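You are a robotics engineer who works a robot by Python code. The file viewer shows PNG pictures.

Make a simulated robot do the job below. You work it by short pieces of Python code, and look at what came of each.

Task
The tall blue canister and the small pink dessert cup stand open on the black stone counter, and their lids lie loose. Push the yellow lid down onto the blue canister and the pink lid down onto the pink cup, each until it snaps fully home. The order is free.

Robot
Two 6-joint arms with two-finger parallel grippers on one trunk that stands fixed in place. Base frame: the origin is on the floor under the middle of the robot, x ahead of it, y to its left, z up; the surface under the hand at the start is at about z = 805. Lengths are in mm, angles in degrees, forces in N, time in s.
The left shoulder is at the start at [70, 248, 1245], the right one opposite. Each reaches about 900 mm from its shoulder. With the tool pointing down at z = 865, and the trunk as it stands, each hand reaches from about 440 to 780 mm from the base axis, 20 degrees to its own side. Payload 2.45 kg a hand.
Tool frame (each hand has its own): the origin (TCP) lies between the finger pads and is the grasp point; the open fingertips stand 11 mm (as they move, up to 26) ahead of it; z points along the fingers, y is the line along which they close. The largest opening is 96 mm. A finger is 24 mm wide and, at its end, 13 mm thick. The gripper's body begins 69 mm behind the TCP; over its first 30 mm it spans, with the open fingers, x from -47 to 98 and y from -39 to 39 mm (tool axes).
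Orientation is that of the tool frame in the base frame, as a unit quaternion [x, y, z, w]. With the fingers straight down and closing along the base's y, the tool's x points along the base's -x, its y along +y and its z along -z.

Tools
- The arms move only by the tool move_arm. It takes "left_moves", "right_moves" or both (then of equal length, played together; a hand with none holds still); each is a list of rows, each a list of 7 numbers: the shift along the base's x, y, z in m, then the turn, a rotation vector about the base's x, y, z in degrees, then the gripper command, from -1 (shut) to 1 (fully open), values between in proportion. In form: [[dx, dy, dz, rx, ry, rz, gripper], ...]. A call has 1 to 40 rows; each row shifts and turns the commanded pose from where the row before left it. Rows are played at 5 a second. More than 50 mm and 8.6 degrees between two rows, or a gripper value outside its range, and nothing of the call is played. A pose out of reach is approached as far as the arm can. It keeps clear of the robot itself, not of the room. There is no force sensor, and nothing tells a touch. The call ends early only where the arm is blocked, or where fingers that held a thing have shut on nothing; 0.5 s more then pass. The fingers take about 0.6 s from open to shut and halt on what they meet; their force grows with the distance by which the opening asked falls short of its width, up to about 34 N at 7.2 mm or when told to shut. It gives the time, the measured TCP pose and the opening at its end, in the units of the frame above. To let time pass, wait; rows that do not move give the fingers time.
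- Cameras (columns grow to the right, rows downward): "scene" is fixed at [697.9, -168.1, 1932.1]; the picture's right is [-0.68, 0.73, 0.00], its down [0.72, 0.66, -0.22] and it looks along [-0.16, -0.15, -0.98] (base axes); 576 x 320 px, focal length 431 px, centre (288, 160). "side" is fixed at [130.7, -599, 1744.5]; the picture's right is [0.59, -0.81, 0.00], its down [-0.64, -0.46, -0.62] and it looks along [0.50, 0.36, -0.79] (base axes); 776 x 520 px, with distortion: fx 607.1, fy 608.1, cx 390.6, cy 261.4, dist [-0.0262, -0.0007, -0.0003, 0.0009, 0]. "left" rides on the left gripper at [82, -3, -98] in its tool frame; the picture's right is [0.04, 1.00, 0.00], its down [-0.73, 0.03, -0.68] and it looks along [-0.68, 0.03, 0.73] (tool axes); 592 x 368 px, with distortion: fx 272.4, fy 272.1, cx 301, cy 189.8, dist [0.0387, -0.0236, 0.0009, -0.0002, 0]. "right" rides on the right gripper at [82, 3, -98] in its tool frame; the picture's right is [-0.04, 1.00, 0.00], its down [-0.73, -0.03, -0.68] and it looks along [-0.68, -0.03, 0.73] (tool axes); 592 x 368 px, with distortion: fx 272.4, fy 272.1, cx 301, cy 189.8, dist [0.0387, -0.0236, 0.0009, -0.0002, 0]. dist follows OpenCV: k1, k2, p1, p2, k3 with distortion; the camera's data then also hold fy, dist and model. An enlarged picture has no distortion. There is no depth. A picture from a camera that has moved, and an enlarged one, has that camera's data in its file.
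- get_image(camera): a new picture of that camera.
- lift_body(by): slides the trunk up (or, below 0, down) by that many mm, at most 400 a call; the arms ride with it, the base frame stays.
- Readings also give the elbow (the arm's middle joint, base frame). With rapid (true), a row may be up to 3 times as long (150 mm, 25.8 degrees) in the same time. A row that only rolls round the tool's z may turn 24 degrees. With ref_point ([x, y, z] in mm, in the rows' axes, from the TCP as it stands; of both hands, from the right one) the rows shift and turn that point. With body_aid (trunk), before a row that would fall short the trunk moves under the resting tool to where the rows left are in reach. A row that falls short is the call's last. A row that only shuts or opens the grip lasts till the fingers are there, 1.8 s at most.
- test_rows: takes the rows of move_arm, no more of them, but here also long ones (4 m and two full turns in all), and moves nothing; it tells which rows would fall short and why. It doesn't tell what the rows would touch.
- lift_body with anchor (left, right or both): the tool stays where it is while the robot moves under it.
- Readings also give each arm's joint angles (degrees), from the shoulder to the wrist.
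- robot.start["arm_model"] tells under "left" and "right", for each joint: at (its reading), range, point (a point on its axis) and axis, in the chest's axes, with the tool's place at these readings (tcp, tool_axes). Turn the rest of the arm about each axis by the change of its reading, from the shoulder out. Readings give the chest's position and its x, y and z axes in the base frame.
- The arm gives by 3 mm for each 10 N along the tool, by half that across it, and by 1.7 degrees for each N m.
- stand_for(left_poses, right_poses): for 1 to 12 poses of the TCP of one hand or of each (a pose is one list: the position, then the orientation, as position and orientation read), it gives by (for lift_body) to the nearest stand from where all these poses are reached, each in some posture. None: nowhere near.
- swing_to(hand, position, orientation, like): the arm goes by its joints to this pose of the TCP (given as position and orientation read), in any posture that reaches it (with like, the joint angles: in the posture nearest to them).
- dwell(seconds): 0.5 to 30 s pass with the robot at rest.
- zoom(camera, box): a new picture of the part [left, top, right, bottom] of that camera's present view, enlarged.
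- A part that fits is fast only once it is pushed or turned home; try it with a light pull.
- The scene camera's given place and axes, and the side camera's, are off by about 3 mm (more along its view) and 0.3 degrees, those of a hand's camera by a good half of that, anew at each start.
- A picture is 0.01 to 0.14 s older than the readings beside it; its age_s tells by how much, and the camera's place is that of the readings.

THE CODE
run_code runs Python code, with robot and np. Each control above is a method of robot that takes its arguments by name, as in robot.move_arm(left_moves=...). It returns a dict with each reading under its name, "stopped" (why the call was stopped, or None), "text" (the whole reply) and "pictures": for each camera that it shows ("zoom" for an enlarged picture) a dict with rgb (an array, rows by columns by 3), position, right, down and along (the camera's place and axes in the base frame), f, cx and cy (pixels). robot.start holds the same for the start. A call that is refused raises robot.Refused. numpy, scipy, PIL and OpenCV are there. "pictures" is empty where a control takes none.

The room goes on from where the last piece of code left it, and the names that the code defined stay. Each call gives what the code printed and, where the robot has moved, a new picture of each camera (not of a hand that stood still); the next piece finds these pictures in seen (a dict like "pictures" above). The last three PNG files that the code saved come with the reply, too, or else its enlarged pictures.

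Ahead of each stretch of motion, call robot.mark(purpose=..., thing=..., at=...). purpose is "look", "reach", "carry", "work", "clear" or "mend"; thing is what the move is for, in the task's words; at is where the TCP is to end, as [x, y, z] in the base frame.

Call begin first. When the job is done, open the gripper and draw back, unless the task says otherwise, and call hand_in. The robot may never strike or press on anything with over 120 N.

Request:
begin()

```text
The code runs in /workdir/runs/start0.
clock: 0.0
left_position: [564.1, 247.5, 1157.1]
left_orientation: [0.0, 1.0, -0.001, -0.001]
left_width: 95.7
left_joint angles: [147.2, 0.0, 0.0, 97.3, 0.0, -49.6, 0.0]
left_elbow: [301.0, 245.1, 1542.7]
right_position: [679.3, -248.6, 1010.4]
right_orientation: [0.0, 1.0, 0.0, -0.001]
right_width: 95.7
right_joint angles: [118.3, 0.0, 0.0, 68.2, 0.0, -49.9, 0.0]
right_elbow: [415.7, -248.6, 1394.0]
trunk travel left (down, up): [-729.0, 111.0]
chest position: [5.4, 0.1, 1243.9]
chest axes: [[1.0, 0.0, -0.0045], [0.0, 1.0, 0.0], [0.0045, 0.0, 1.0]]
at 0 s; pictures: scene, right, left, side
```

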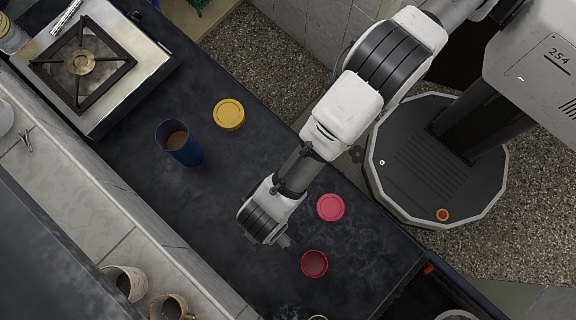

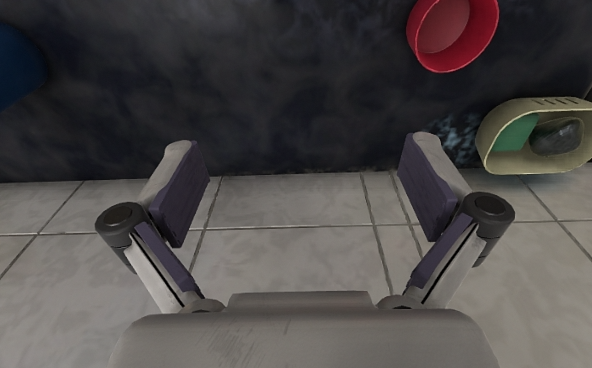

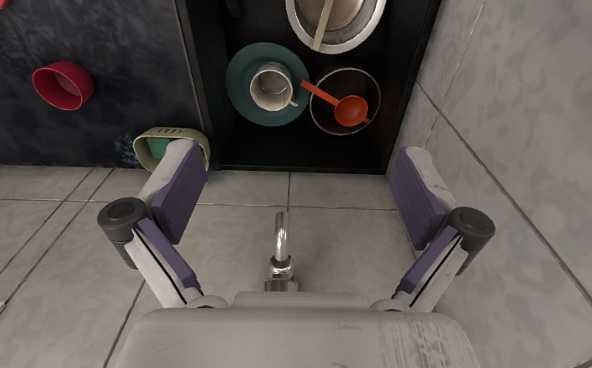

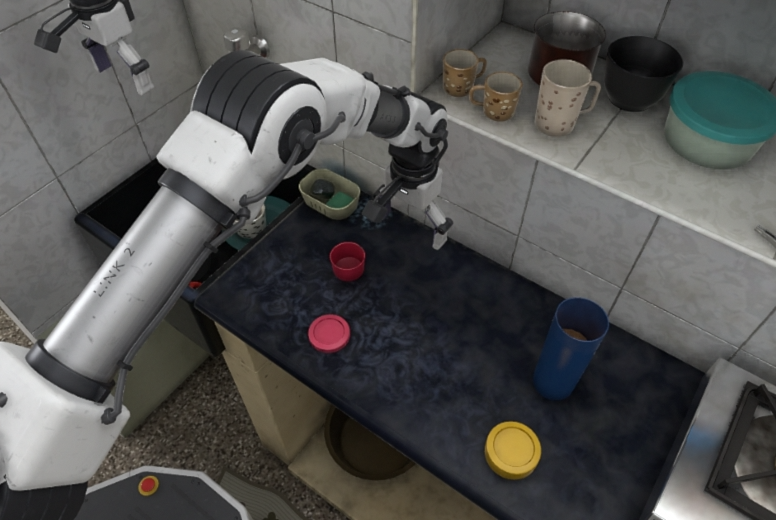

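```python
from PIL import Image
import json
print(robot.start.keys())
print(robot.start['arm_model'])
for k,v in robot.start['pictures'].items():
    print(k,{a:b for a,b in v.items() if a!='rgb'})
Z={}
def zoom(name,cam,box):
    r=robot.zoom(camera=cam,box=box)
    p=r['pictures']['zoom']; Z[name]=p
    print(name,p['rgb'].shape,{a:b for a,b in p.items() if a!='rgb'})
    Image.fromarray(p['rgb']).save(name+'.png')
    return p
zoom('s_can','side',[510,285,640,415])
zoom('s_yl','side',[465,405,560,495])
zoom('s_pk','side',[285,235,395,365])
```

```text
dict_keys(['stopped', 'text', 'clock', 'left_position', 'left_orientation', 'left_width', 'left_joint angles', 'left_elbow', 'right_position', 'right_orientation', 'right_width', 'right_joint angles', 'right_elbow', 'trunk travel left (down, up)', 'chest position', 'chest axes', 'pictures', 'arm_model'])
{'left': {'at': [147.17, 0.01, 0.0, 97.33, 0.0, -49.64, 0.0], 'range': [[-66.0, 170.0], [-23.0, 147.0], [0.0, 0.0], [2.0, 144.0], [-164.0, 164.0], [-115.0, 115.0], [-172.0, 172.0]], 'point': [[64.3, 175.9, 0.5], [64.3, 248.2, 0.5], [125.0, 248.3, 95.6], [292.8, 248.3, 300.6], [389.0, 248.3, 260.4], [551.4, 248.3, 124.7], [551.8, 248.3, 69.7]], 'axis': [[0.0, -1.0, 0.0], [-0.8427, 0.0, 0.5383], [0.0, 0.0, 0.0], [-0.0001, 1.0, -0.0001], [-0.7672, 0.0, 0.6415], [0.0, -1.0, 0.0], [-0.0081, 0.0, 1.0]], 'slides': [False, False, False, False, False, False, False], 'tcp': [553.1, 248.3, -81.9], 'tool_axes': [[-1.0, 0.0, -0.0081], [0.0, 1.0, 0.0], [0.0081, 0.0, -1.0]]}, 'right': {'at': [118.27, 0.0, 0.0, 68.15, 0.0, -49.92, 0.0], 'range': [[-66.0, 170.0], [-23.0, 147.0], [0.0, 0.0], [2.0, 144.0], [-164.0, 164.0], [-115.0, 115.0], [-172.0, 172.0]], 'point': [[64.3, -175.9, 0.6], [64.3, -248.2, 0.6], [163.4, -248.2, 54.4], [409.3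, -248.2, 152.8], [505.8, -248.3, 113.2], [668.8, -248.3, -21.8], [669.2, -248.3, -76.8]], 'axis': [[0.0, -1.0, 0.0], [0.4776, 0.0, -0.8786], [0.0, 0.0, 0.0], [0.0001, 1.0, 0.0], [0.7703, 0.0, -0.6377], [0.0, -1.0, 0.0], [0.008, 0.0, -1.0]], 'slides': [False, False, False, False, False, False, False], 'tcp': [670.4, -248.3, -228.4], 'tool_axes': [[-1.0, 0.0, -0.008], [0.0, 1.0, 0.0], [0.008, 0.0, -1.0]]}}
scene {'position': array([ 697.9, -168.1, 1932.1]), 'right': array([-0.6806,  0.7327,  0.    ]), 'down': array([ 0.7154,  0.6645, -0.2158]), 'along': array([-0.1581, -0.1468, -0.9764]), 'f': 431.2, 'cx': 288.0, 'cy': 160.0, 'age_s': 0.091}
right {'position': array([ 599.4, -245.9, 1108.3]), 'right': array([ 4.120e-02,  9.992e-01, -8.000e-04]), 'down': array([ 0.7355, -0.0298,  0.6769]), 'along': array([ 0.6762, -0.0285, -0.7361]), 'f': 272.4, 'cx': 301.0, 'cy': 189.8, 'fy': 272.1, 'dist': array([ 0.0387, -0.0236,  0.0009, -0.0002,  0.    ]), 'model': 'radial', 'age_s': 0.05}
left {'position': array([ 483. ,  246.3, 1254.9]), 'right': array([-3.990e-02,  9.992e-01, -8.000e-04]), 'down': array([0.7343, 0.0298, 0.6781]), 'along': array([ 0.6776,  0.0265, -0.735 ]), 'f': 272.4, 'cx': 301.0, 'cy': 189.8, 'fy': 272.1, 'dist': array([ 0.0387, -0.0236,  0.0009, -0.0002,  0.    ]), 'model': 'radial', 'age_s': 0.022}
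side {'position': array([ 130.7, -599. , 1744.5]), 'right': array([ 0.5863, -0.8101,  0.    ]), 'down': array([-0.637 , -0.4611, -0.6178]), 'along': array([ 0.5004,  0.3622, -0.7864]), 'f': 607.1, 'cx': 390.6, 'cy': 261.4, 'fy': 608.1, 'dist': array([-0.0262, -0.0007, -0.0003,  0.0009,  0.    ]), 'model': 'radial', 'age_s': 0.095}
s_can (519, 776, 3) {'position': array([ 130.7, -599. , 1744.5]), 'right': array([ 0.5863, -0.8101,  0.    ]), 'down': array([-0.637 , -0.4611, -0.6178]), 'along': array([ 0.5004,  0.3622, -0.7864]), 'f': 2412.8, 'cx': -347.6, 'cy': -93.8, 'age_s': 0.095}
s_yl (519, 776, 3) {'position': array([ 130.7, -599. , 1744.5]), 'right': array([ 0.5863, -0.8101,  0.    ]), 'down': array([-0.637 , -0.4611, -0.6178]), 'along': array([ 0.5004,  0.3622, -0.7864]), 'f': 3465.7, 'cx': -310.8, 'cy': -819.9, 'age_s': 0.095}
s_pk (519, 776, 3) {'position': array([ 130.7, -599. , 1744.5]), 'right': array([ 0.5863, -0.8101,  0.    ]), 'down': array([-0.637 , -0.4611, -0.6178]), 'along': array([ 0.5004,  0.3622, -0.7864]), 'f': 2425.1, 'cx': 590.5, 'cy': 105.3, 'age_s': 0.095}
at 0 s; pictures: s_can.png, s_yl.png, s_pk.png
```

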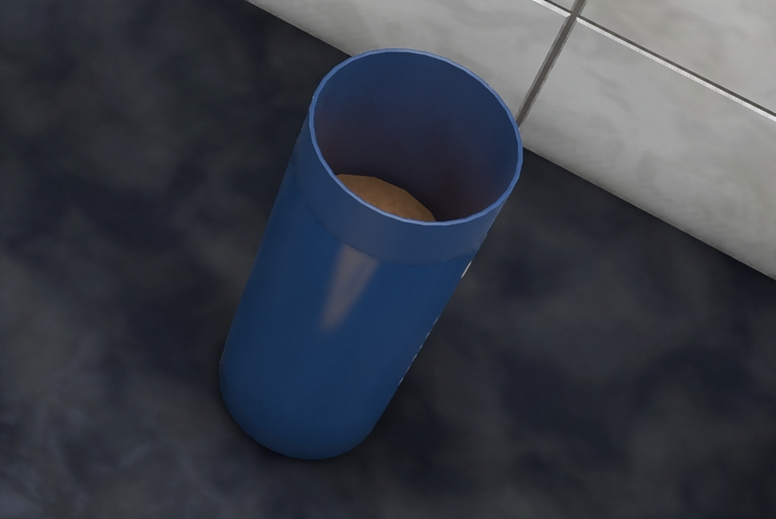

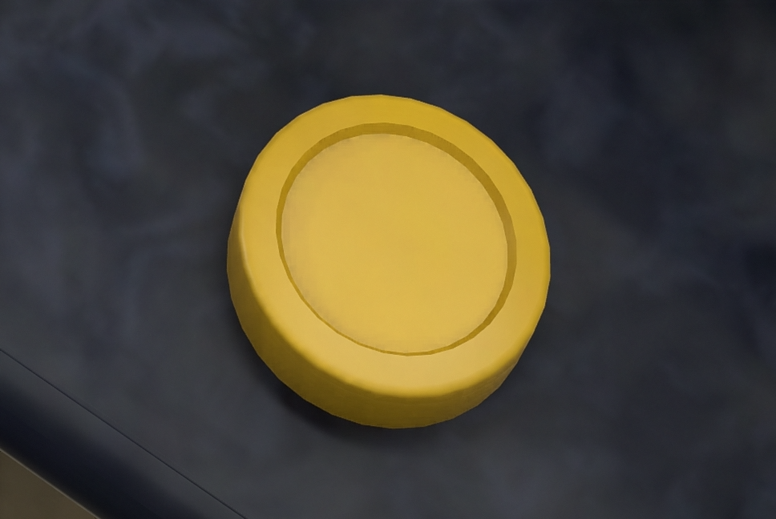

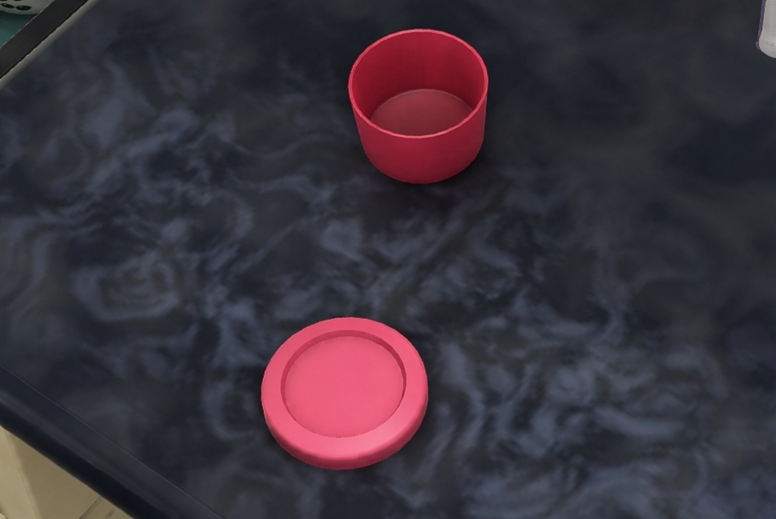

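```python
zoom('c_can','scene',[140,110,220,175])
zoom('c_yl','scene',[200,88,260,142])
zoom('c_pl','scene',[300,180,360,234])
```

```text
c_can (320, 576, 3) {'position': array([ 697.9, -168.1, 1932.1]), 'right': array([-0.6806,  0.7327,  0.    ]), 'down': array([ 0.7154,  0.6645, -0.2158]), 'along': array([-0.1581, -0.1468, -0.9764]), 'f': 2122.9, 'cx': 819.7, 'cy': 246.2, 'age_s': 0.091}
c_yl (320, 576, 3) {'position': array([ 697.9, -168.1, 1932.1]), 'right': array([-0.6806,  0.7327,  0.    ]), 'down': array([ 0.7154,  0.6645, -0.2158]), 'along': array([-0.1581, -0.1468, -0.9764]), 'f': 2555.4, 'cx': 631.7, 'cy': 426.7, 'age_s': 0.091}
c_pl (320, 576, 3) {'position': array([ 697.9, -168.1, 1932.1]), 'right': array([-0.6806,  0.7327,  0.    ]), 'down': array([ 0.7154,  0.6645, -0.2158]), 'along': array([-0.1581, -0.1468, -0.9764]), 'f': 2555.4, 'cx': 39.1, 'cy': -118.5, 'age_s': 0.091}
at 0 s; pictures: c_can.png, c_yl.png, c_pl.png
```

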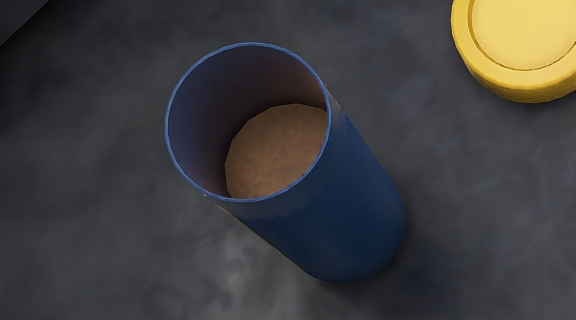

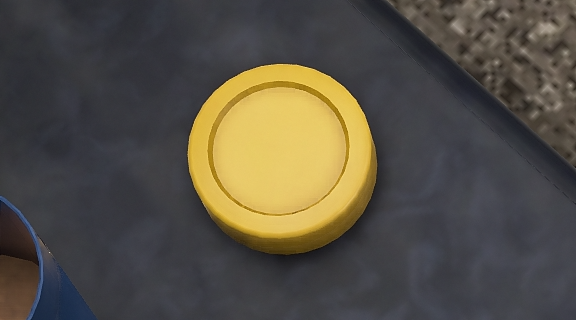

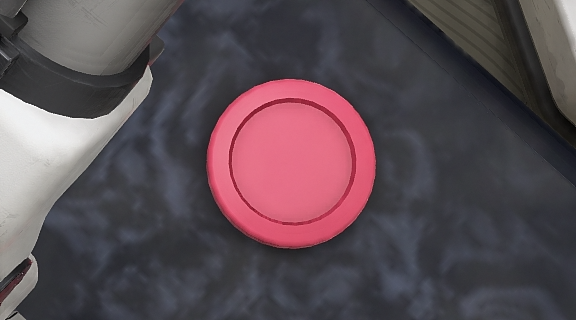

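```python
zoom('c_cup','scene',[285,237,345,291])
zoom('s_cup','side',[305,220,391,306])
zoom('s_pl','side',[287,291,373,377])
```

```text
c_cup (320, 576, 3) {'position': array([ 697.9, -168.1, 1932.1]), 'right': array([-0.6806,  0.7327,  0.    ]), 'down': array([ 0.7154,  0.6645, -0.2158]), 'along': array([-0.1581, -0.1468, -0.9764]), 'f': 2555.4, 'cx': 128.0, 'cy': -456.3, 'age_s': 0.091}
s_cup (519, 776, 3) {'position': array([ 130.7, -599. , 1744.5]), 'right': array([ 0.5863, -0.8101,  0.    ]), 'down': array([-0.637 , -0.4611, -0.6178]), 'along': array([ 0.5004,  0.3622, -0.7864]), 'f': 3669.2, 'cx': 645.6, 'cy': 249.9, 'age_s': 0.095}
s_pl (519, 776, 3) {'position': array([ 130.7, -599. , 1744.5]), 'right': array([ 0.5863, -0.8101,  0.    ]), 'down': array([-0.637 , -0.4611, -0.6178]), 'along': array([ 0.5004,  0.3622, -0.7864]), 'f': 3662.1, 'cx': 754.4, 'cy': -178.2, 'age_s': 0.095}
at 0 s; pictures: c_cup.png, s_cup.png, s_pl.png
```

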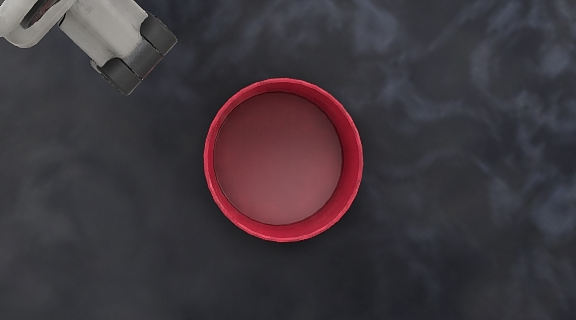

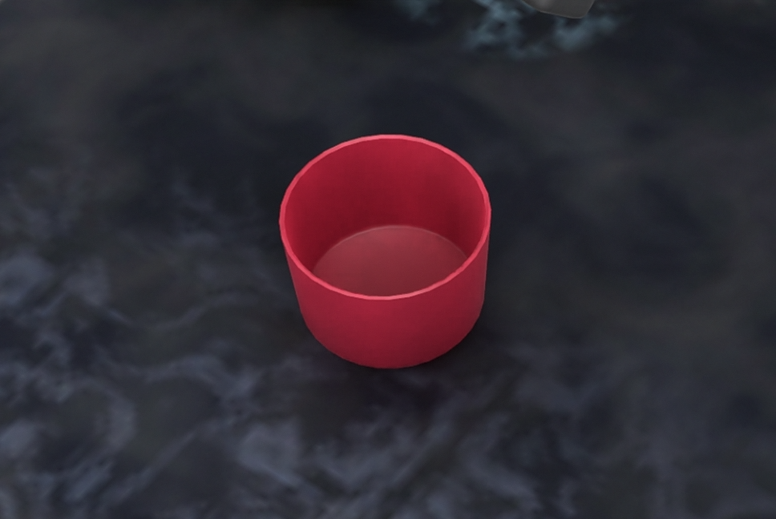

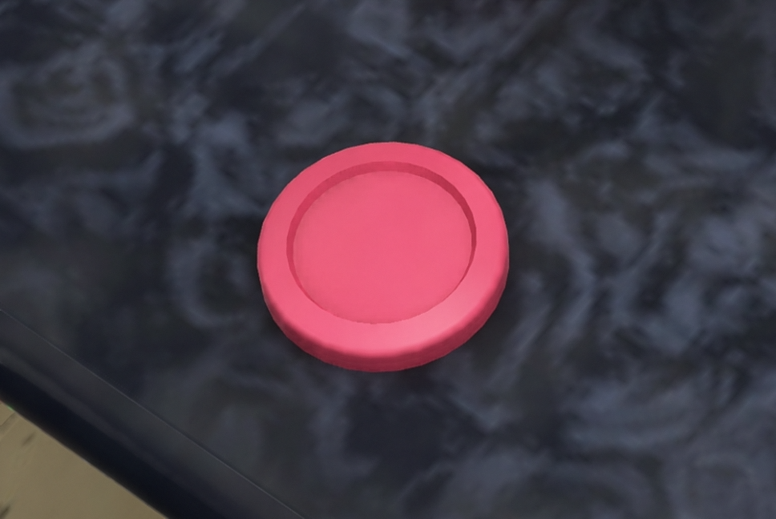

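```python
zoom('r_cup','right',[390,0,520,85])
zoom('l_cup','left',[15,52,115,118])
zoom('r_can','right',[0,10,130,125])
```

```text
r_cup (373, 592, 3) {'position': array([ 599.4, -245.9, 1108.3]), 'right': array([ 4.120e-02,  9.992e-01, -8.000e-04]), 'down': array([ 0.7355, -0.0298,  0.6769]), 'along': array([ 0.6762, -0.0285, -0.7361]), 'f': 1204.3, 'cx': -376.8, 'cy': 831.1, 'age_s': 0.05}
l_cup (373, 592, 3) {'position': array([ 483. ,  246.3, 1254.9]), 'right': array([-3.990e-02,  9.992e-01, -8.000e-04]), 'down': array([0.7343, 0.0298, 0.6781]), 'along': array([ 0.6776,  0.0265, -0.735 ]), 'f': 1538.6, 'cx': 1613.9, 'cy': 774.0, 'age_s': 0.022}
r_can (373, 592, 3) {'position': array([ 599.4, -245.9, 1108.3]), 'right': array([ 4.120e-02,  9.992e-01, -8.000e-04]), 'down': array([ 0.7355, -0.0298,  0.6769]), 'along': array([ 0.6762, -0.0285, -0.7361]), 'f': 871.8, 'cx': 977.4, 'cy': 578.2, 'age_s': 0.05}
at 0 s; pictures: r_cup.png, l_cup.png, r_can.png
```

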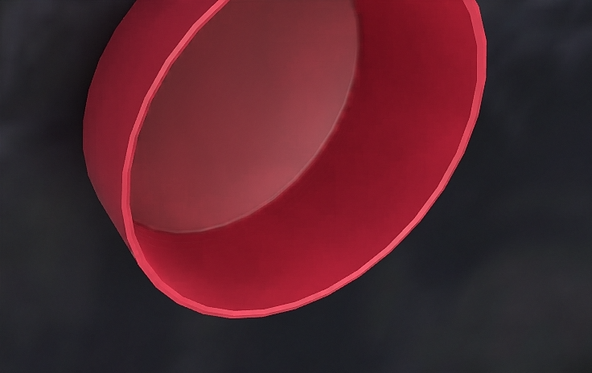

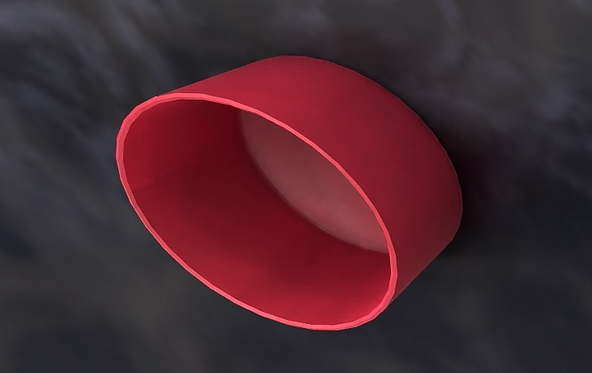

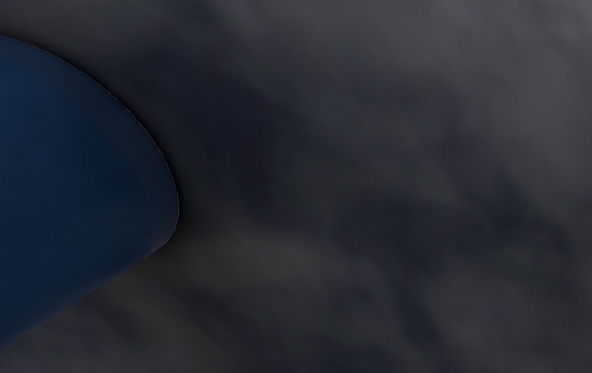

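```python
import cv2
from scipy.optimize import least_squares
from scipy.spatial.transform import Rotation as Rot
from scipy.ndimage import map_coordinates, gaussian_filter
def axes(p):
    A=np.array([p['right'],p['down'],p['along']],float)
    u,s,vt=np.linalg.svd(A); return u@vt
def proj(p,P):
    P=np.atleast_2d(P); q=(P-p['position'])@axes(p).T
    x=q[:,0]/q[:,2]; y=q[:,1]/q[:,2]
    if 'dist' in p:
        k1,k2,p1,p2,k3=p['dist']; r2=x*x+y*y; c=1+k1*r2+k2*r2**2+k3*r2**3
        x,y=x*c+2*p1*x*y+p2*(r2+2*x*x), y*c+p1*(r2+2*y*y)+2*p2*x*y
    return np.c_[p['f']*x+p['cx'],p.get('fy',p['f'])*y+p['cy']]
def ray(p,uv):
    uv=np.atleast_2d(np.array(uv,float))
    if 'dist' in p:
        K=np.array([[p['f'],0,p['cx']],[0,p['fy'],p['cy']],[0,0,1]])
        xy=cv2.undistortPoints(uv.reshape(-1,1,2),K,np.array(p['dist'])).reshape(-1,2)
    else: xy=(uv-[p['cx'],p['cy']])/p['f']
    d=np.c_[xy,np.ones(len(xy))]@axes(p)
    return d/np.linalg.norm(d,axis=1)[:,None]
def onz(p,uv,z):
    d=ray(p,uv); t=(z-p['position'][2])/d[:,2]
    return p['position']+d*t[:,None]
def tri(obs):
    A=np.zeros((3,3));b=np.zeros(3)
    for p,uv in obs:
        d=ray(p,uv)[0]; M=np.eye(3)-np.outer(d,d); A+=M; b+=M@p['position']
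    X=np.linalg.solve(A,b)
    return X,[np.linalg.norm(np.cross(X-p['position'],ray(p,uv)[0])) for p,uv in obs]
np.set_printoptions(precision=2,suppress=True)
print('can',tri([(Z['s_can'],(416,136)),(Z['c_can'],(248,122))]))
print('yl',tri([(Z['s_yl'],(397,239)),(Z['c_yl'],(278.5,148))]))
print('pl',tri([(Z['s_pl'],(382,242)),(Z['c_pl'],(292.5,161))]))
print('cup',tri([(Z['s_cup'],(385,216.5)),(Z['c_cup'],(283.5,160))]))
print('cup',tri([(Z['s_cup'],(385,216.5)),(Z['c_cup'],(283.5,160)),(Z['l_cup'],(257,211))]))
```

```text
can (array([ 682.85, -542.33,  995.89]), [np.float64(2.3329351043157627), np.float64(2.3329351043159705)])
yl (array([ 533.09, -544.29,  819.39]), [np.float64(2.100715819410436), np.float64(2.100715819410437)])
pl (array([ 532.49, -170.23,  807.05]), [np.float64(0.5608492225085988), np.float64(0.5608492225086978)])
cup (array([ 669.48, -106.77,  838.63]), [np.float64(0.4410633575684923), np.float64(0.441063357568452)])
cup (array([ 667.24, -109.85,  847.1 ]), [np.float64(2.472610878581246), np.float64(3.678250488598554), np.float64(2.4490876863103157)])
at 0 s; pictures: none, as the robot has not moved
```

```python
def circ(c,r,a):
    return np.c_[c[0]+r*np.cos(a),c[1]+r*np.sin(a),np.full(len(a),c[2])]
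def over(p,circs,name,pts=None,s=1):
    im=p['rgb'].copy()
    if s!=1: im=cv2.resize(im,None,fx=s,fy=s,interpolation=cv2.INTER_CUBIC)
    for c in circs:
        uv=proj(p,circ(c[:3],c[3],np.linspace(0,2*np.pi,90,endpoint=False)))*s
        for u,v in uv:
            if abs(u)<5000 and abs(v)<5000: cv2.circle(im,(int(u),int(v)),1,(0,255,0),-1)
    if pts is not None:
        for u,v in np.array(pts)*s: cv2.circle(im,(int(u),int(v)),1,(0,255,255),-1)
    if name: Image.fromarray(im).save(name+'.png')
    return im
# pixel convention: centre of the picture = (w/2,h/2) -> pixel index + 0.5
def ridge(p,c,r,w=8,ch=None,mode='ridge',a=None):
    if a is None: a=np.linspace(0,2*np.pi,120,endpoint=False)
    uv=proj(p,circ(c,r,a)); uv2=proj(p,circ(c,r,a+1e-3)); t=uv2-uv; t/=np.linalg.norm(t,axis=1)[:,None]
    n=np.c_[t[:,1],-t[:,0]]; cc=proj(p,np.array(c))[0]
    n*=np.sign(((uv-cc)*n).sum(1))[:,None]
    g=p['rgb'].astype(float)@np.array(ch if ch is not None else [1,1,1.])
    g=gaussian_filter(g,0.7)
    s=np.arange(-w,w+.01,0.1); out=[];st=[]
    H,W=g.shape
    for q,m in zip(uv,n):
        P=q+s[:,None]*m
        if P.min()<2 or P[:,0].max()>W-3 or P[:,1].max()>H-3: continue
        tt=np.array([-m[1],m[0]])
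        v=sum(map_coordinates(g,[P[:,1]+k*tt[1]-.5,P[:,0]+k*tt[0]-.5],order=1) for k in(-1,0,1))/3
        v=gaussian_filter(v,4)
        d=np.gradient(v)*10
        sc={'ridge':v-np.median(v),'fall':-d,'rise':d,'abs':abs(d)}[mode]
        i=np.argmax(sc)
        if i in (0,len(s)-1): continue
        out.append(P[i]);st.append(sc[i])
    return np.array(out)
def fitz(p,pts,z):
    P=onz(p,pts,z)[:,:2]
    m=P.mean(0)
    f=lambda x:np.linalg.norm(P-x[:2],axis=1)-x[2]
    r=least_squares(f,[*m,35],loss='soft_l1',f_scale=0.15)
    r=least_squares(f,r.x,loss='cauchy',f_scale=0.2)
    return r.x,f(r.x)
E={}
def grab(key,name,c,r,w=8,ch=None,mode='ridge',a=None,tol=0.5):
    p=Z[name]
    pts=ridge(p,c,r,w,ch,mode,a); x,res=fitz(p,pts,c[2])
    pts=ridge(p,[x[0],x[1],c[2]],x[2],2.5,ch,mode,a); x,res=fitz(p,pts,c[2])
    pts=pts[abs(res)<tol]
    E[(key,name)]=pts
    print(key,name,'z',c[2],x,len(pts),'rms %.2f'%res[abs(res)<tol].std())
    return over(p,[],None,pts)
ims=[]
for key,name,uv,z,r,mode in [('can','s_can',(416,136),1000,39,'ridge'),('can','c_can',(248,122),1000,37,'ridge'),
    ('cup','s_cup',(385,216.5),850,33,'ridge'),('cup','c_cup',(283.5,160),850,32,'ridge'),('cup','l_cup',(257,211),850,32,'ridge'),
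    ('yl','s_yl',(397,239),828,31,'rise'),('yl','c_yl',(278.5,148),828,32,'rise'),('pl','s_pl',(382,242),817,27.5,'rise'),('pl','c_pl',(292.5,161),817,28,'rise')]:
    c=onz(Z[name],uv,z)[0]
    ims.append(grab(key,name,c,r,8,None,mode))
ims.append(grab('cup','r_cup',[665,-111,850],32,25))
def sheet(ims,name,cols=3,w=520,h=340):
    rows=(len(ims)+cols-1)//cols
    S=np.zeros((rows*h,cols*w,3),np.uint8)
    for i,im in enumerate(ims):
        s=min(w/im.shape[1],h/im.shape[0]); m=cv2.resize(im,None,fx=s,fy=s,interpolation=cv2.INTER_AREA)[:h,:w]
        S[i//cols*h:i//cols*h+m.shape[0],i%cols*w:i%cols*w+m.shape[1]]=m
    Image.fromarray(S).save(name+'.png')
sheet(ims,'sheet')
```

```text
can s_can z 1000.0 [ 681.87 -544.13   37.54] 91 rms 0.08
can c_can z 1000.0 [ 681.47 -538.75   37.09] 112 rms 0.14
cup s_cup z 850.0 [ 663.14 -113.27   32.24] 120 rms 0.09
cup c_cup z 850.0 [ 669.09 -107.32   31.98] 120 rms 0.10
cup l_cup z 850.0 [ 667.65 -110.82   31.73] 120 rms 0.13
yl s_yl z 828.0 [ 531.03 -545.97   32.41] 120 rms 0.04
yl c_yl z 828.0 [ 533.29 -539.49   32.09] 120 rms 0.05
pl s_pl z 816.9999999999999 [ 528.68 -174.96   28.03] 120 rms 0.05
pl c_pl z 817.0 [ 533.73 -169.65   27.81] 120 rms 0.05
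cup r_cup z 850 [ 663.86 -110.54   29.19] 36 rms 0.20
at 0 s; pictures: sheet.png
```

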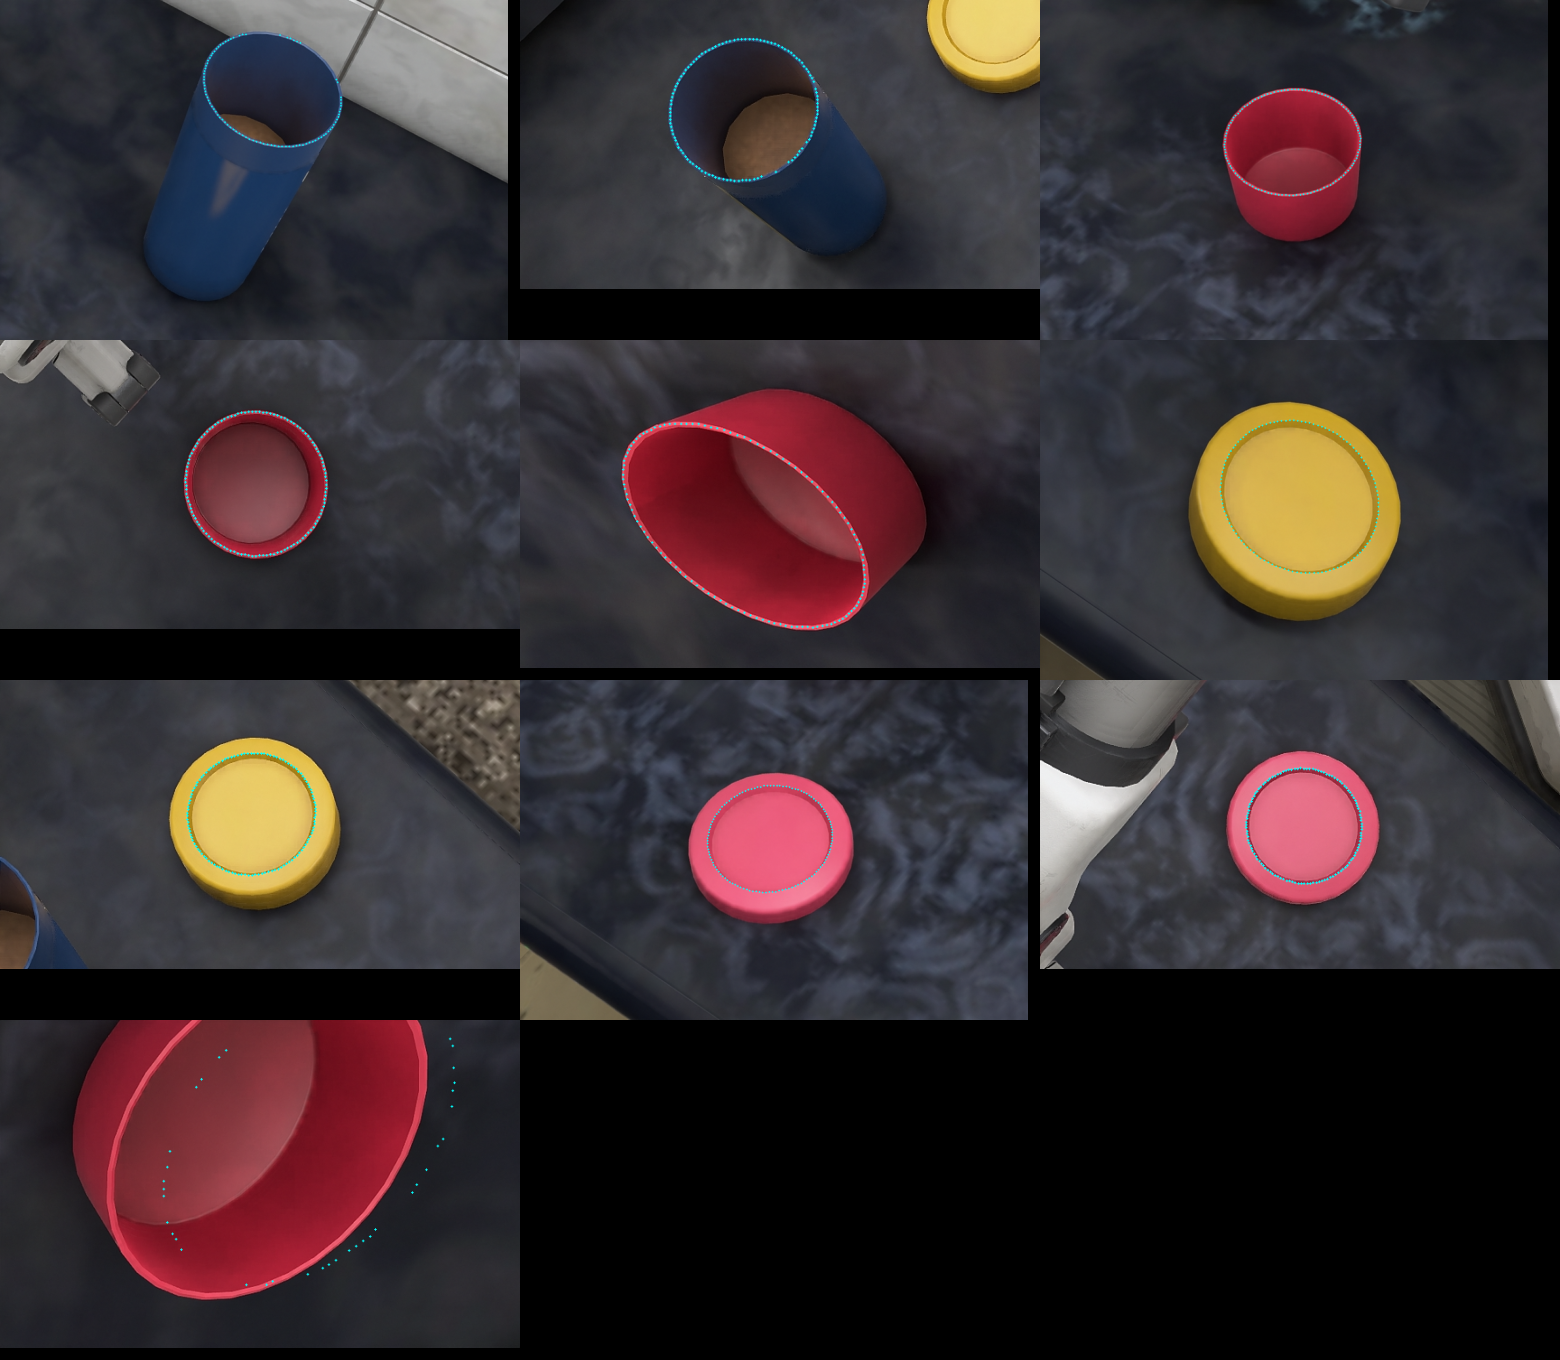

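```python
x,_=fitz(Z['r_cup'],[(126,200),(150,95),(220,5),(240,314),(400,240),(482,70),(160,285)],850)
print(x)
ims=[grab('cup','r_cup',[x[0],x[1],850],x[2],8)]
# silhouettes
def silh(p,kind,seed):
    rgb=gaussian_filter(p['rgb'].astype(float),(0.6,0.6,0))
    R_,G_,B_=rgb[...,0],rgb[...,1],rgb[...,2]
    m={'pink':R_-G_>30,'yellow':R_-B_>30,'blue':(B_-R_>22)}[kind].astype(np.uint8)
    n,lab=cv2.connectedComponents(m); m=(lab==lab[seed[1],seed[0]]).astype(np.uint8)
    cs,_=cv2.findContours(m,cv2.RETR_EXTERNAL,cv2.CHAIN_APPROX_NONE)
    return max(cs,key=len)[:,0,:]+0.5
def profile(p,pts,cxy,zs):
    # largest radius at each height that stays in the silhouette
    return np.array([np.percentile(np.linalg.norm(onz(p,pts,z)[:,:2]-cxy,axis=1),1) for z in zs])
for key,name,kind,seed,z,zs in [('yl','s_yl','yellow',(397,239),828,np.arange(796,831,2.)),('yl','c_yl','yellow',(278,148),828,np.arange(796,831,2.)),
    ('pl','s_pl','pink',(382,242),817,np.arange(798,820,1.)),('cup','s_cup','pink',(385,330),850,np.arange(794,853,3.)),('cup','l_cup','pink',(400,150),850,np.arange(794,853,3.)),
    ('can','s_can','blue',(320,380),1000,np.r_[np.arange(794,820,3.),900,950,970,990,1000])]:
    c,_=fitz(Z[name],E[(key,name)],z)
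    pts=silh(Z[name],kind,seed)
    print(key,name,[(int(a),round(float(b),1)) for a,b in zip(zs,profile(Z[name],pts,c[:2],zs))])
    ims.append(over(Z[name],[],None,pts))
sheet(ims,'sheet')
zoom('r_f1','right',[110,125,260,260]);zoom('r_f2','right',[360,120,510,255])
```

```text
[ 663.93 -119.65   31.69]
cup r_cup z 850 [ 663.48 -119.9    31.67] 78 rms 0.16
yl s_yl [(796, 40.6), (798, 41.3), (800, 42.0), (802, 42.1), (804, 42.2), (806, 42.3), (808, 42.3), (810, 42.3), (812, 42.3), (814, 42.3), (816, 42.4), (818, 42.4), (820, 42.3), (822, 42.3), (824, 42.2), (826, 41.4), (828, 40.4), (830, 39.4)]
yl c_yl [(796, 40.3), (798, 40.9), (800, 41.2), (802, 41.5), (804, 41.7), (806, 41.8), (808, 41.9), (810, 41.9), (812, 41.9), (814, 42.0), (816, 42.0), (818, 42.0), (820, 42.0), (822, 41.9), (824, 41.8), (826, 41.1), (828, 40.3), (830, 39.5)]
pl s_pl [(798, 33.1), (799, 33.6), (800, 34.2), (801, 34.8), (802, 35.4), (803, 35.9), (804, 36.5), (805, 36.9), (806, 37.0), (807, 37.1), (808, 37.1), (809, 37.1), (810, 37.1), (811, 37.1), (812, 37.1), (813, 37.0), (814, 36.8), (815, 36.1), (816, 35.5), (817, 34.8), (818, 34.2), (819, 33.5)]
cup s_cup [(794, 17.8), (797, 20.0), (800, 22.2), (803, 24.4), (806, 26.5), (809, 28.7), (812, 29.7), (815, 30.1), (818, 30.3), (821, 30.6), (824, 30.8), (827, 31.1), (830, 31.3), (833, 31.7), (836, 31.8), (839, 32.2), (842, 32.4), (845, 32.7), (848, 33.0), (851, 32.4)]
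cup l_cup [(794, 15.6), (797, 18.1), (800, 20.6), (803, 23.1), (806, 25.5), (809, 27.9), (812, 28.9), (815, 29.3), (818, 29.5), (821, 29.8), (824, 30.1), (827, 30.4), (830, 30.6), (833, 30.9), (836, 31.1), (839, 31.4), (842, 31.6), (845, 31.9), (848, 32.1), (851, 31.4)]
can s_can [(794, 30.0), (797, 31.6), (800, 33.0), (803, 33.8), (806, 34.1), (809, 34.3), (812, 34.5), (815, 34.6), (818, 34.8), (900, 36.6), (950, 37.5), (970, 37.8), (990, 38.1), (1000, 38.1)]
r_f1 (373, 592, 3) {'position': array([ 599.4, -245.9, 1108.3]), 'right': array([ 0.04,  1.  , -0.  ]), 'down': array([ 0.74, -0.03,  0.68]), 'along': array([ 0.68, -0.03, -0.74]), 'f': 754.6, 'cx': 613.5, 'cy': 179.3, 'age_s': 0.05}
r_f2 (373, 592, 3) {'position': array([ 599.4, -245.9, 1108.3]), 'right': array([ 0.04,  1.  , -0.  ]), 'down': array([ 0.74, -0.03,  0.68]), 'along': array([ 0.68, -0.03, -0.74]), 'f': 755.1, 'cx': -71.2, 'cy': 192.9, 'age_s': 0.05}
at 0 s; pictures: sheet.png, r_f1.png, r_f2.png
```

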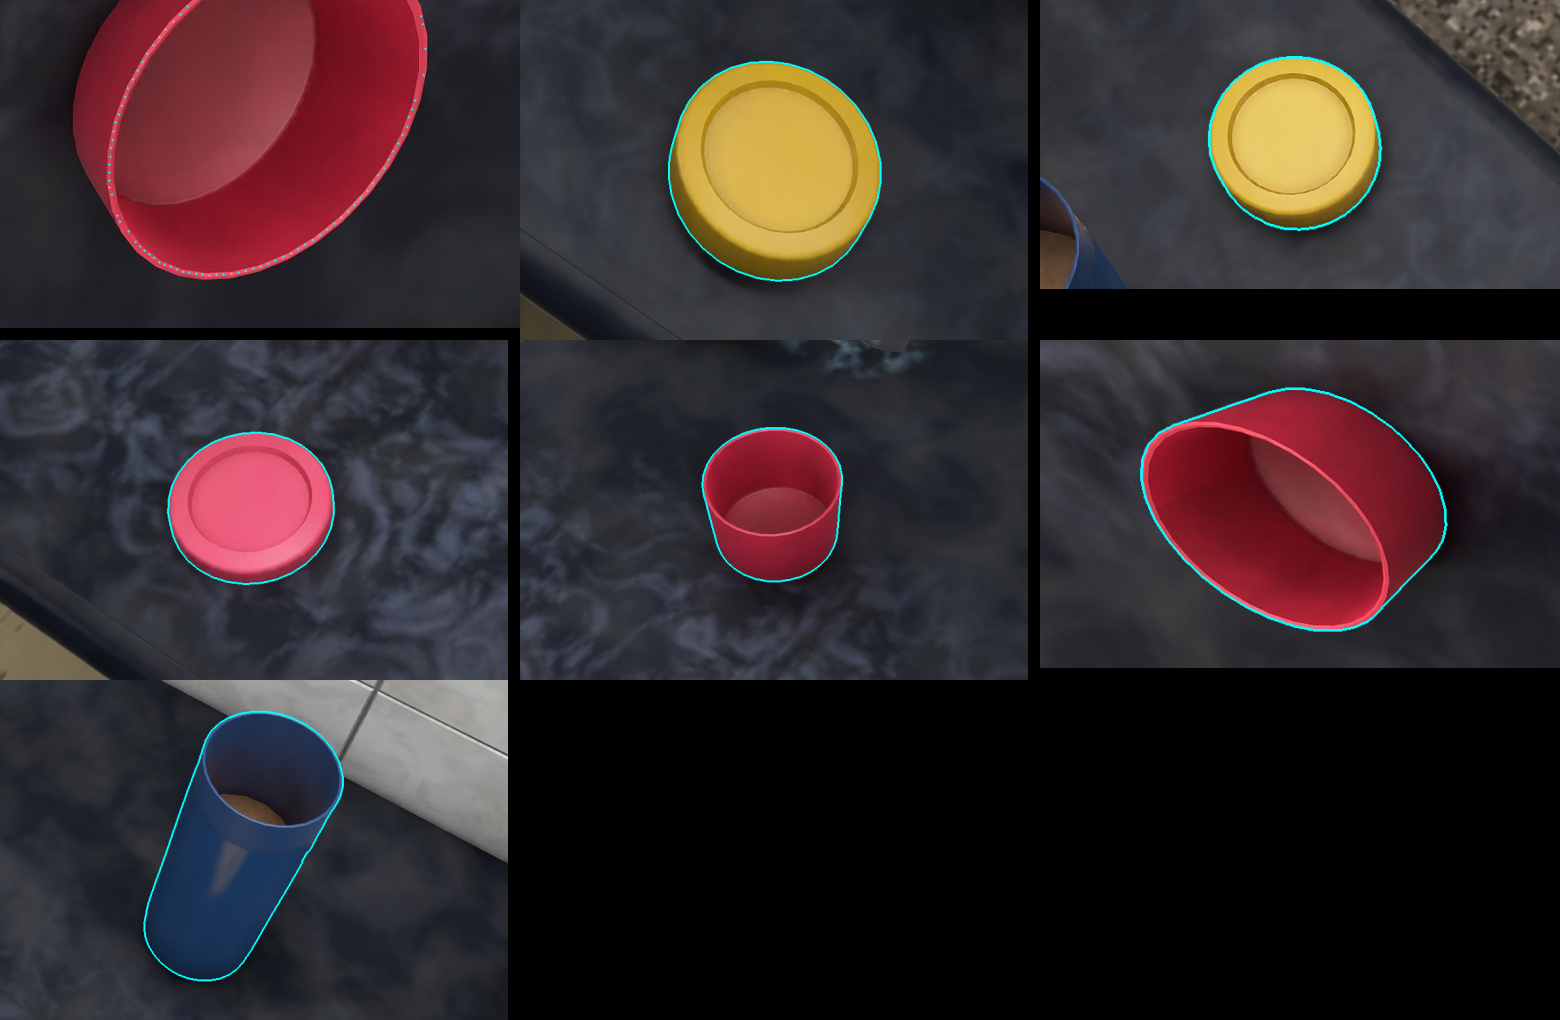

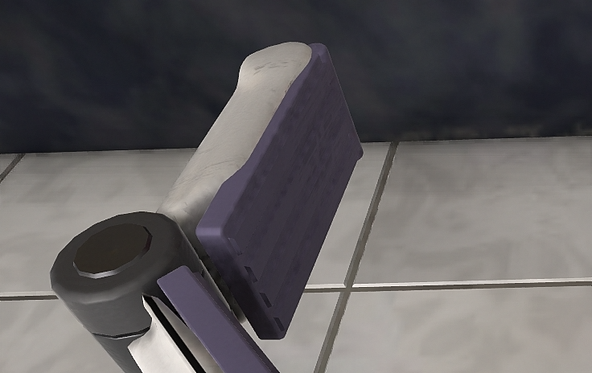

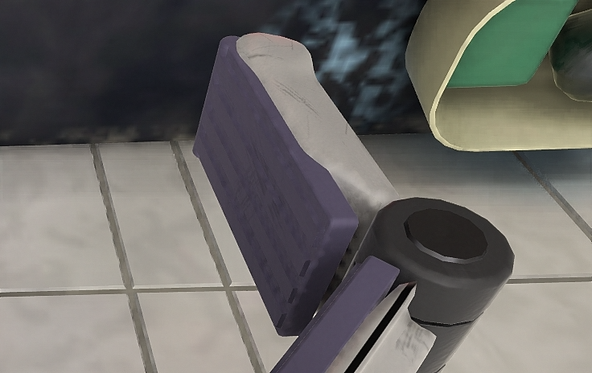

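```python
st=robot.start
def pose(r,h='right'): return np.array(r[h+'_position'],float),Rot.from_quat(r[h+'_orientation']).as_matrix()
T0,R0=pose(st); print(T0,st['right_orientation'])
def ony(p,uv,y,T,R):
    o=R.T@(p['position']-T); d=ray(p,uv)@R
    return o+d*((y-o[1])/d[:,1])[:,None]
def onx(p,uv,x,T,R):
    o=R.T@(p['position']-T); d=ray(p,uv)@R
    return o+d*((x-o[0])/d[:,0])[:,None]
print(ony(Z['r_f1'],[(324,45),(362,156),(222,238),(282,337)],-47.85,T0,R0))
print(ony(Z['r_f2'],[(224,38),(194,153),(333,220),(280,334)],47.85,T0,R0))
for x in (14,17,20):
    print(x,onx(Z['r_f1'],[(113,249)],x,T0,R0),onx(Z['r_f2'],[(446,234)],x,T0,R0),onx(st['pictures']['right'],[(202,309),(399,305)],x,T0,R0))
CAM={'s':'side','c':'scene','r':'right','l':'left'}
H={'can':199.5,'cup':39.5,'yl':28.,'pl':12.3}
X0={'can':[681,-545,1004,37.3],'cup':[667,-114,844,32.2],'yl':[531,-545,833,32.2],'pl':[531,-175,817,27.9]}
def corr(p,d):
    A=axes(p); q=dict(p)
    q['position']=p['position']+d[:3]@A
    A2=Rot.from_rotvec(np.radians(d[3:6])).as_matrix()@A
    q['right'],q['down'],q['along']=A2
    return q
def bundle(extra=None,verbose=True):
    keys=list(X0); cams=list(CAM)
    def unpack(x):
        return {c:x[6*i:6*i+6] for i,c in enumerate(cams)},{k:x[24+4*i:28+4*i] for i,k in enumerate(keys)},x[-1]
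    def f(x):
        D,C,zc=unpack(x); r=[]
        for c in cams:
            s=np.array([3,3,5,.3,.3,.3])*(1 if c in 'sc' else .55)
            r+=list(D[c]/s)
        r.append((zc-805)/2.5)
        for k in H: r.append((C[k][2]-zc-H[k])/(0.6 if k!='can' else 2))
        for (k,n),pts in E.items():
            if k not in C: continue
            P=onz(corr(Z[n],D[n[0]]),pts,C[k][2])[:,:2]
            r+=list((np.linalg.norm(P-C[k][:2],axis=1)-C[k][3])/np.sqrt(len(pts))/0.2)
        if extra: r+=list(extra(D,C,zc))
        return np.array(r)
    s=least_squares(f,np.r_[np.zeros(24),np.concatenate([X0[k] for k in keys]),805])
    sd=np.sqrt(np.diag(np.linalg.inv(s.jac.T@s.jac)))
    D,C,zc=unpack(s.x); sD,sC,szc=unpack(sd)
    if verbose:
        print('cost',s.cost,'zc',zc,szc)
        for c in cams: print(c,D[c],sD[c])
        for k in keys: print(k,C[k],sC[k])
        for (k,n),pts in E.items():
            if k in C: print('  ',k,n,fitz(corr(Z[n],D[n[0]]),pts,C[k][2])[0]-C[k][[0,1,3]])
    return D,C,zc
D,C,zc=bundle()
q=[0,1,0,0]
print(robot.stand_for(right_poses=[[531,-176,822]+q,[667,-115,845]+q,[531,-546,825]+q,[681,-546,1060]+q,[681,-546,985]+q,[531,-546,1000]+q])['text'])
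print(robot.test_rows(right_moves=[[-.148,.072,-.13,0,0,0,1],[0,0,-.058,0,0,0,1],[.136,.06,.06,0,0,0,1],[0,0,-.04,0,0,0,1],[-.136,-.43,.04,0,0,0,1],[0,0,-.055,0,0,0,1],[.15,0,.23,0,0,0,1],[0,0,-.07,0,0,0,1]])['text'])
```

```text
[ 679.3 -248.6 1010.4] [0.0, 1.0, 0.0, -0.001]
[[ 14.03 -47.85   8.61]
 [ -9.81 -47.85   8.17]
 [ 14.42 -47.85 -35.  ]
 [ -6.68 -47.85 -34.49]]
[[ 13.49  47.85   9.45]
 [-10.96  47.85   9.68]
 [ 15.21  47.85 -34.23]
 [ -7.35  47.85 -33.96]]
14 [[ 14.   -61.16 -35.93]] [[ 14.    60.67 -35.86]] [[ 14.   -24.29 -68.04]
 [ 14.    23.52 -67.93]]
17 [[ 17.   -58.26 -38.74]] [[ 17.    58.04 -38.67]] [[ 17.   -23.07 -69.39]
 [ 17.    22.57 -69.29]]
20 [[ 20.   -55.37 -41.54]] [[ 20.    55.41 -41.48]] [[ 20.   -21.84 -70.74]
 [ 20.    21.63 -70.64]]
cost 7.357037391644855 zc 804.7149098194615 1.7785525104396638
s [ 1.36 -0.94  4.09  0.17 -0.16 -0.03] [2.55 2.47 3.42 0.13 0.14 0.2 ]
c [-0.96 -1.48 -1.79 -0.4   0.21 -0.11] [2.41 2.57 3.14 0.14 0.14 0.2 ]
r [ 0.88  0.76  1.17  0.04 -0.02 -0.03] [1.41 1.34 2.05 0.16 0.16 0.16]
l [-0.26 -1.19 -2.32 -0.11  0.07 -0.07] [1.51 1.38 2.15 0.15 0.15 0.15]
can [ 678.62 -547.48 1004.42   37.14] [2.04 1.91 1.73 0.2 ]
cup [ 666.34 -116.54  844.93   32.21] [1.68 1.47 1.79 0.14]
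yl [ 529.93 -549.41  832.64   32.14] [2.13 2.02 1.87 0.18]
pl [ 530.25 -179.6   816.34   27.89] [1.67 1.55 1.84 0.17]
   can s_can [-0.04  0.04 -0.02]
   can c_can [ 0.03 -0.03  0.01]
   cup s_cup [ 0.15  0.14 -0.  ]
   cup c_cup [-0.18 -0.11 -0.03]
   cup l_cup [ 0.04 -0.03 -0.05]
   yl s_yl [-0.02 -0.01 -0.02]
   yl c_yl [0.02 0.01 0.02]
   pl s_pl [-0.13 -0.16 -0.01]
   pl c_pl [0.13 0.16 0.01]
   cup r_cup [-0.07 -0.01  0.08]
by: None
every row is in reach
at 0 s; pictures: scene, side
```

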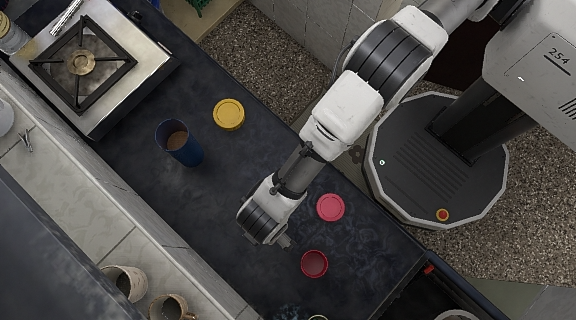

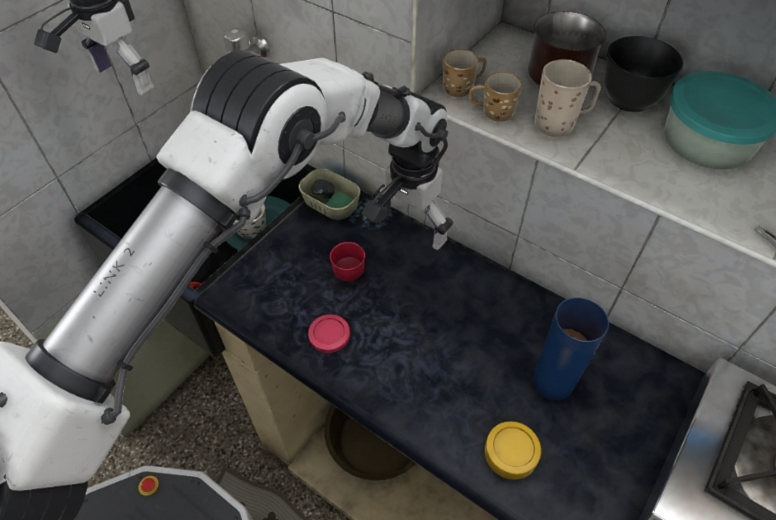

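```python
for P in [[531,-176,822],[667,-115,845],[531,-546,825],[681,-546,1060],[681,-546,985],[531,-546,1000]]:
    print(P,robot.stand_for(right_poses=[P+q])['text'])
cmd=T0.copy(); grip=1.0
def gv(w): return float(np.clip(w/48-1,-1,1))
def path(way,n,g=None,ease=True,rot=None):
    """smooth rows through the waypoints (base frame, mm), from the commanded pose"""
    from scipy.interpolate import PchipInterpolator
    W=np.vstack([cmd]+[np.array(w,float) for w in way])
    s=np.r_[0,np.cumsum(np.linalg.norm(np.diff(W,axis=0),axis=1)+1e-6)]
    t=np.linspace(0,1,n+1)
    if ease: t=0.35*t+0.65*(1-np.cos(np.pi*t))/2
    P=PchipInterpolator(s,W)(t*s[-1]); d=np.diff(P,axis=0)/1000
    gs=np.full(n,grip if g is None else g) if np.ndim(g)==0 else g
    rr=np.zeros((n,3)) if rot is None else np.diff(t)[:,None]*np.array(rot)
    return [[*map(float,a),*map(float,r_),float(b)] for a,r_,b in zip(d,rr,gs)]
def play(rows):
    global cmd,grip,last
    r=robot.move_arm(right_moves=rows)
    cmd=cmd+np.array(rows)[:,:3].sum(0)*1000; grip=rows[-1][6]; last=r
    print('cmd',cmd,'meas',r['right_position'],r['right_orientation'],'w',r['right_width'],'stopped',r['stopped'],'t',r['clock'])
    return r
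robot.mark(purpose='reach',thing='pink lid',at=[530,-180,826])
r=play(path([[530.2,-179.6,866]],9,gv(88)))
print(r['text'])
```

```text
[531, -176, 822] by: 0.0
[667, -115, 845] by: -200.0
[531, -546, 825] by: -200.0
[681, -546, 1060] by: None
[681, -546, 985] by: None
[531, -546, 1000] by: 0.0
cmd [ 530.2 -179.6  866. ] meas [529.2, -179.1, 867.7] [0.0, 1.0, 0.0, -0.001] w 87.9 stopped None t 3.0
clock: 3.0
left_position: [563.9, 248.7, 1157.6]
left_orientation: [0.0, 1.0, -0.001, -0.001]
left_width: 95.7
left_joint angles: [147.1, 0.0, 0.0, 97.2, 0.0, -49.8, 0.0]
left_elbow: [301.9, 246.5, 1544.5]
right_position: [529.2, -179.1, 867.7]
right_orientation: [0.0, 1.0, 0.0, -0.001]
right_width: 87.9
right_joint angles: [114.6, -11.3, 0.0, 100.4, 19.0, -14.4, -8.1]
right_elbow: [417.8, -172.9, 1370.1]
right joints allow a turn about the tool's z of: [180.0, -160.0]
trunk travel left (down, up): [-729.0, 111.0]
chest position: [5.1, 0.6, 1244.6]
chest axes: [[1.0, 0.0, -0.0042], [0.0, 1.0, -0.0004], [0.0042, 0.0004, 1.0]]
at 3 s; pictures: scene, right, side
```

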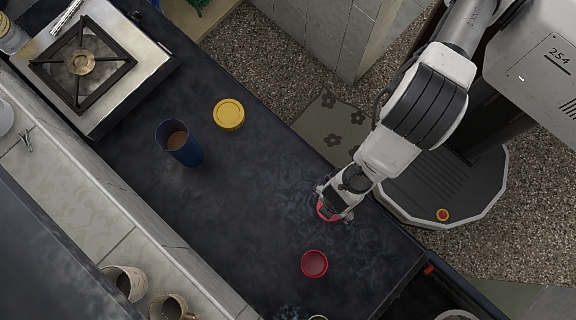

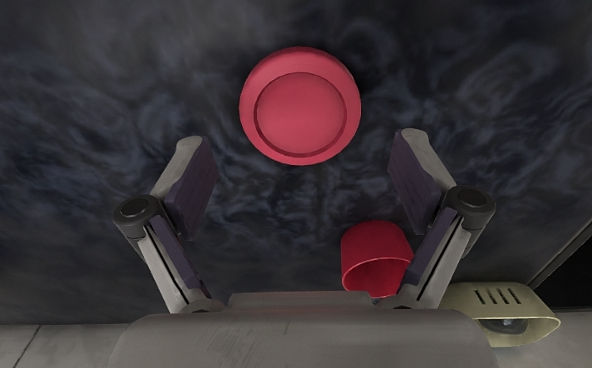

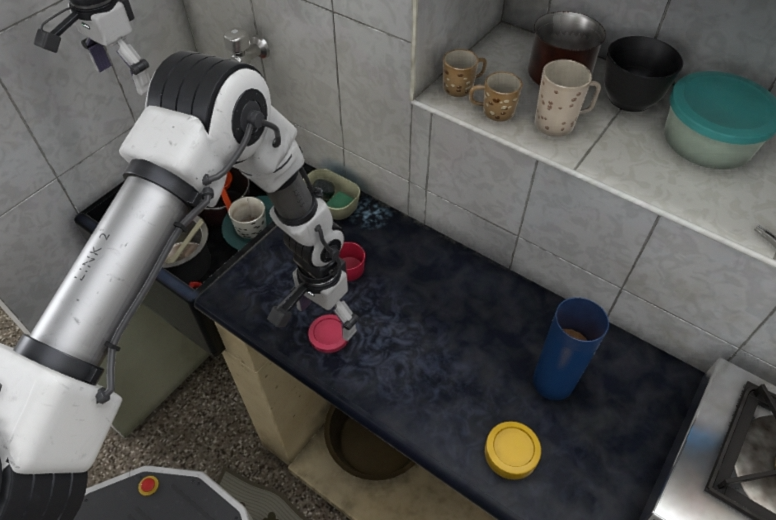

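```python
T1,R1=pose(last)
zoom('r1_pl','right',[225,35,375,175]);zoom('r1_cup','right',[325,212,430,305])
zoom('r1_f1','right',[110,125,260,260]);zoom('r1_f2','right',[360,120,510,255])
p=Z['r1_pl']
c0=fitz(seen['right'],[(254,115),(347,115),(300,72),(300,157)],816.3)[0]; print(c0)
ims=[grab('pl','r1_pl',[c0[0],c0[1],816.3],27.9,8,None,'rise')]
ims.append(over(corr(Z['r1_cup'],D['r']),[C['cup']],None))
sheet(ims,'sheet',2,592,373)
```

```text
r1_pl (373, 592, 3) {'position': array([ 448.4, -176.5,  967.1]), 'right': array([ 0.04,  1.  , -0.  ]), 'down': array([ 0.73, -0.03,  0.68]), 'along': array([ 0.68, -0.03, -0.74]), 'f': 731.6, 'cx': 298.6, 'cy': 412.8, 'age_s': 0.032}
r1_cup (373, 592, 3) {'position': array([ 448.4, -176.5,  967.1]), 'right': array([ 0.04,  1.  , -0.  ]), 'down': array([ 0.73, -0.03,  0.68]), 'along': array([ 0.68, -0.03, -0.74]), 'f': 1099.5, 'cx': -10.6, 'cy': -88.9, 'age_s': 0.032}
r1_f1 (373, 592, 3) {'position': array([ 448.4, -176.5,  967.1]), 'right': array([ 0.04,  1.  , -0.  ]), 'down': array([ 0.73, -0.03,  0.68]), 'along': array([ 0.68, -0.03, -0.74]), 'f': 754.6, 'cx': 613.5, 'cy': 179.3, 'age_s': 0.032}
r1_f2 (373, 592, 3) {'position': array([ 448.4, -176.5,  967.1]), 'right': array([ 0.04,  1.  , -0.  ]), 'down': array([ 0.73, -0.03,  0.68]), 'along': array([ 0.68, -0.03, -0.74]), 'f': 755.1, 'cx': -71.2, 'cy': 192.9, 'age_s': 0.032}
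[ 529.25 -180.03   27.95]
pl r1_pl z 816.3 [ 529.56 -180.23   28.21] 120 rms 0.05
at 3 s; pictures: r1_f1.png, r1_f2.png, sheet.png
```

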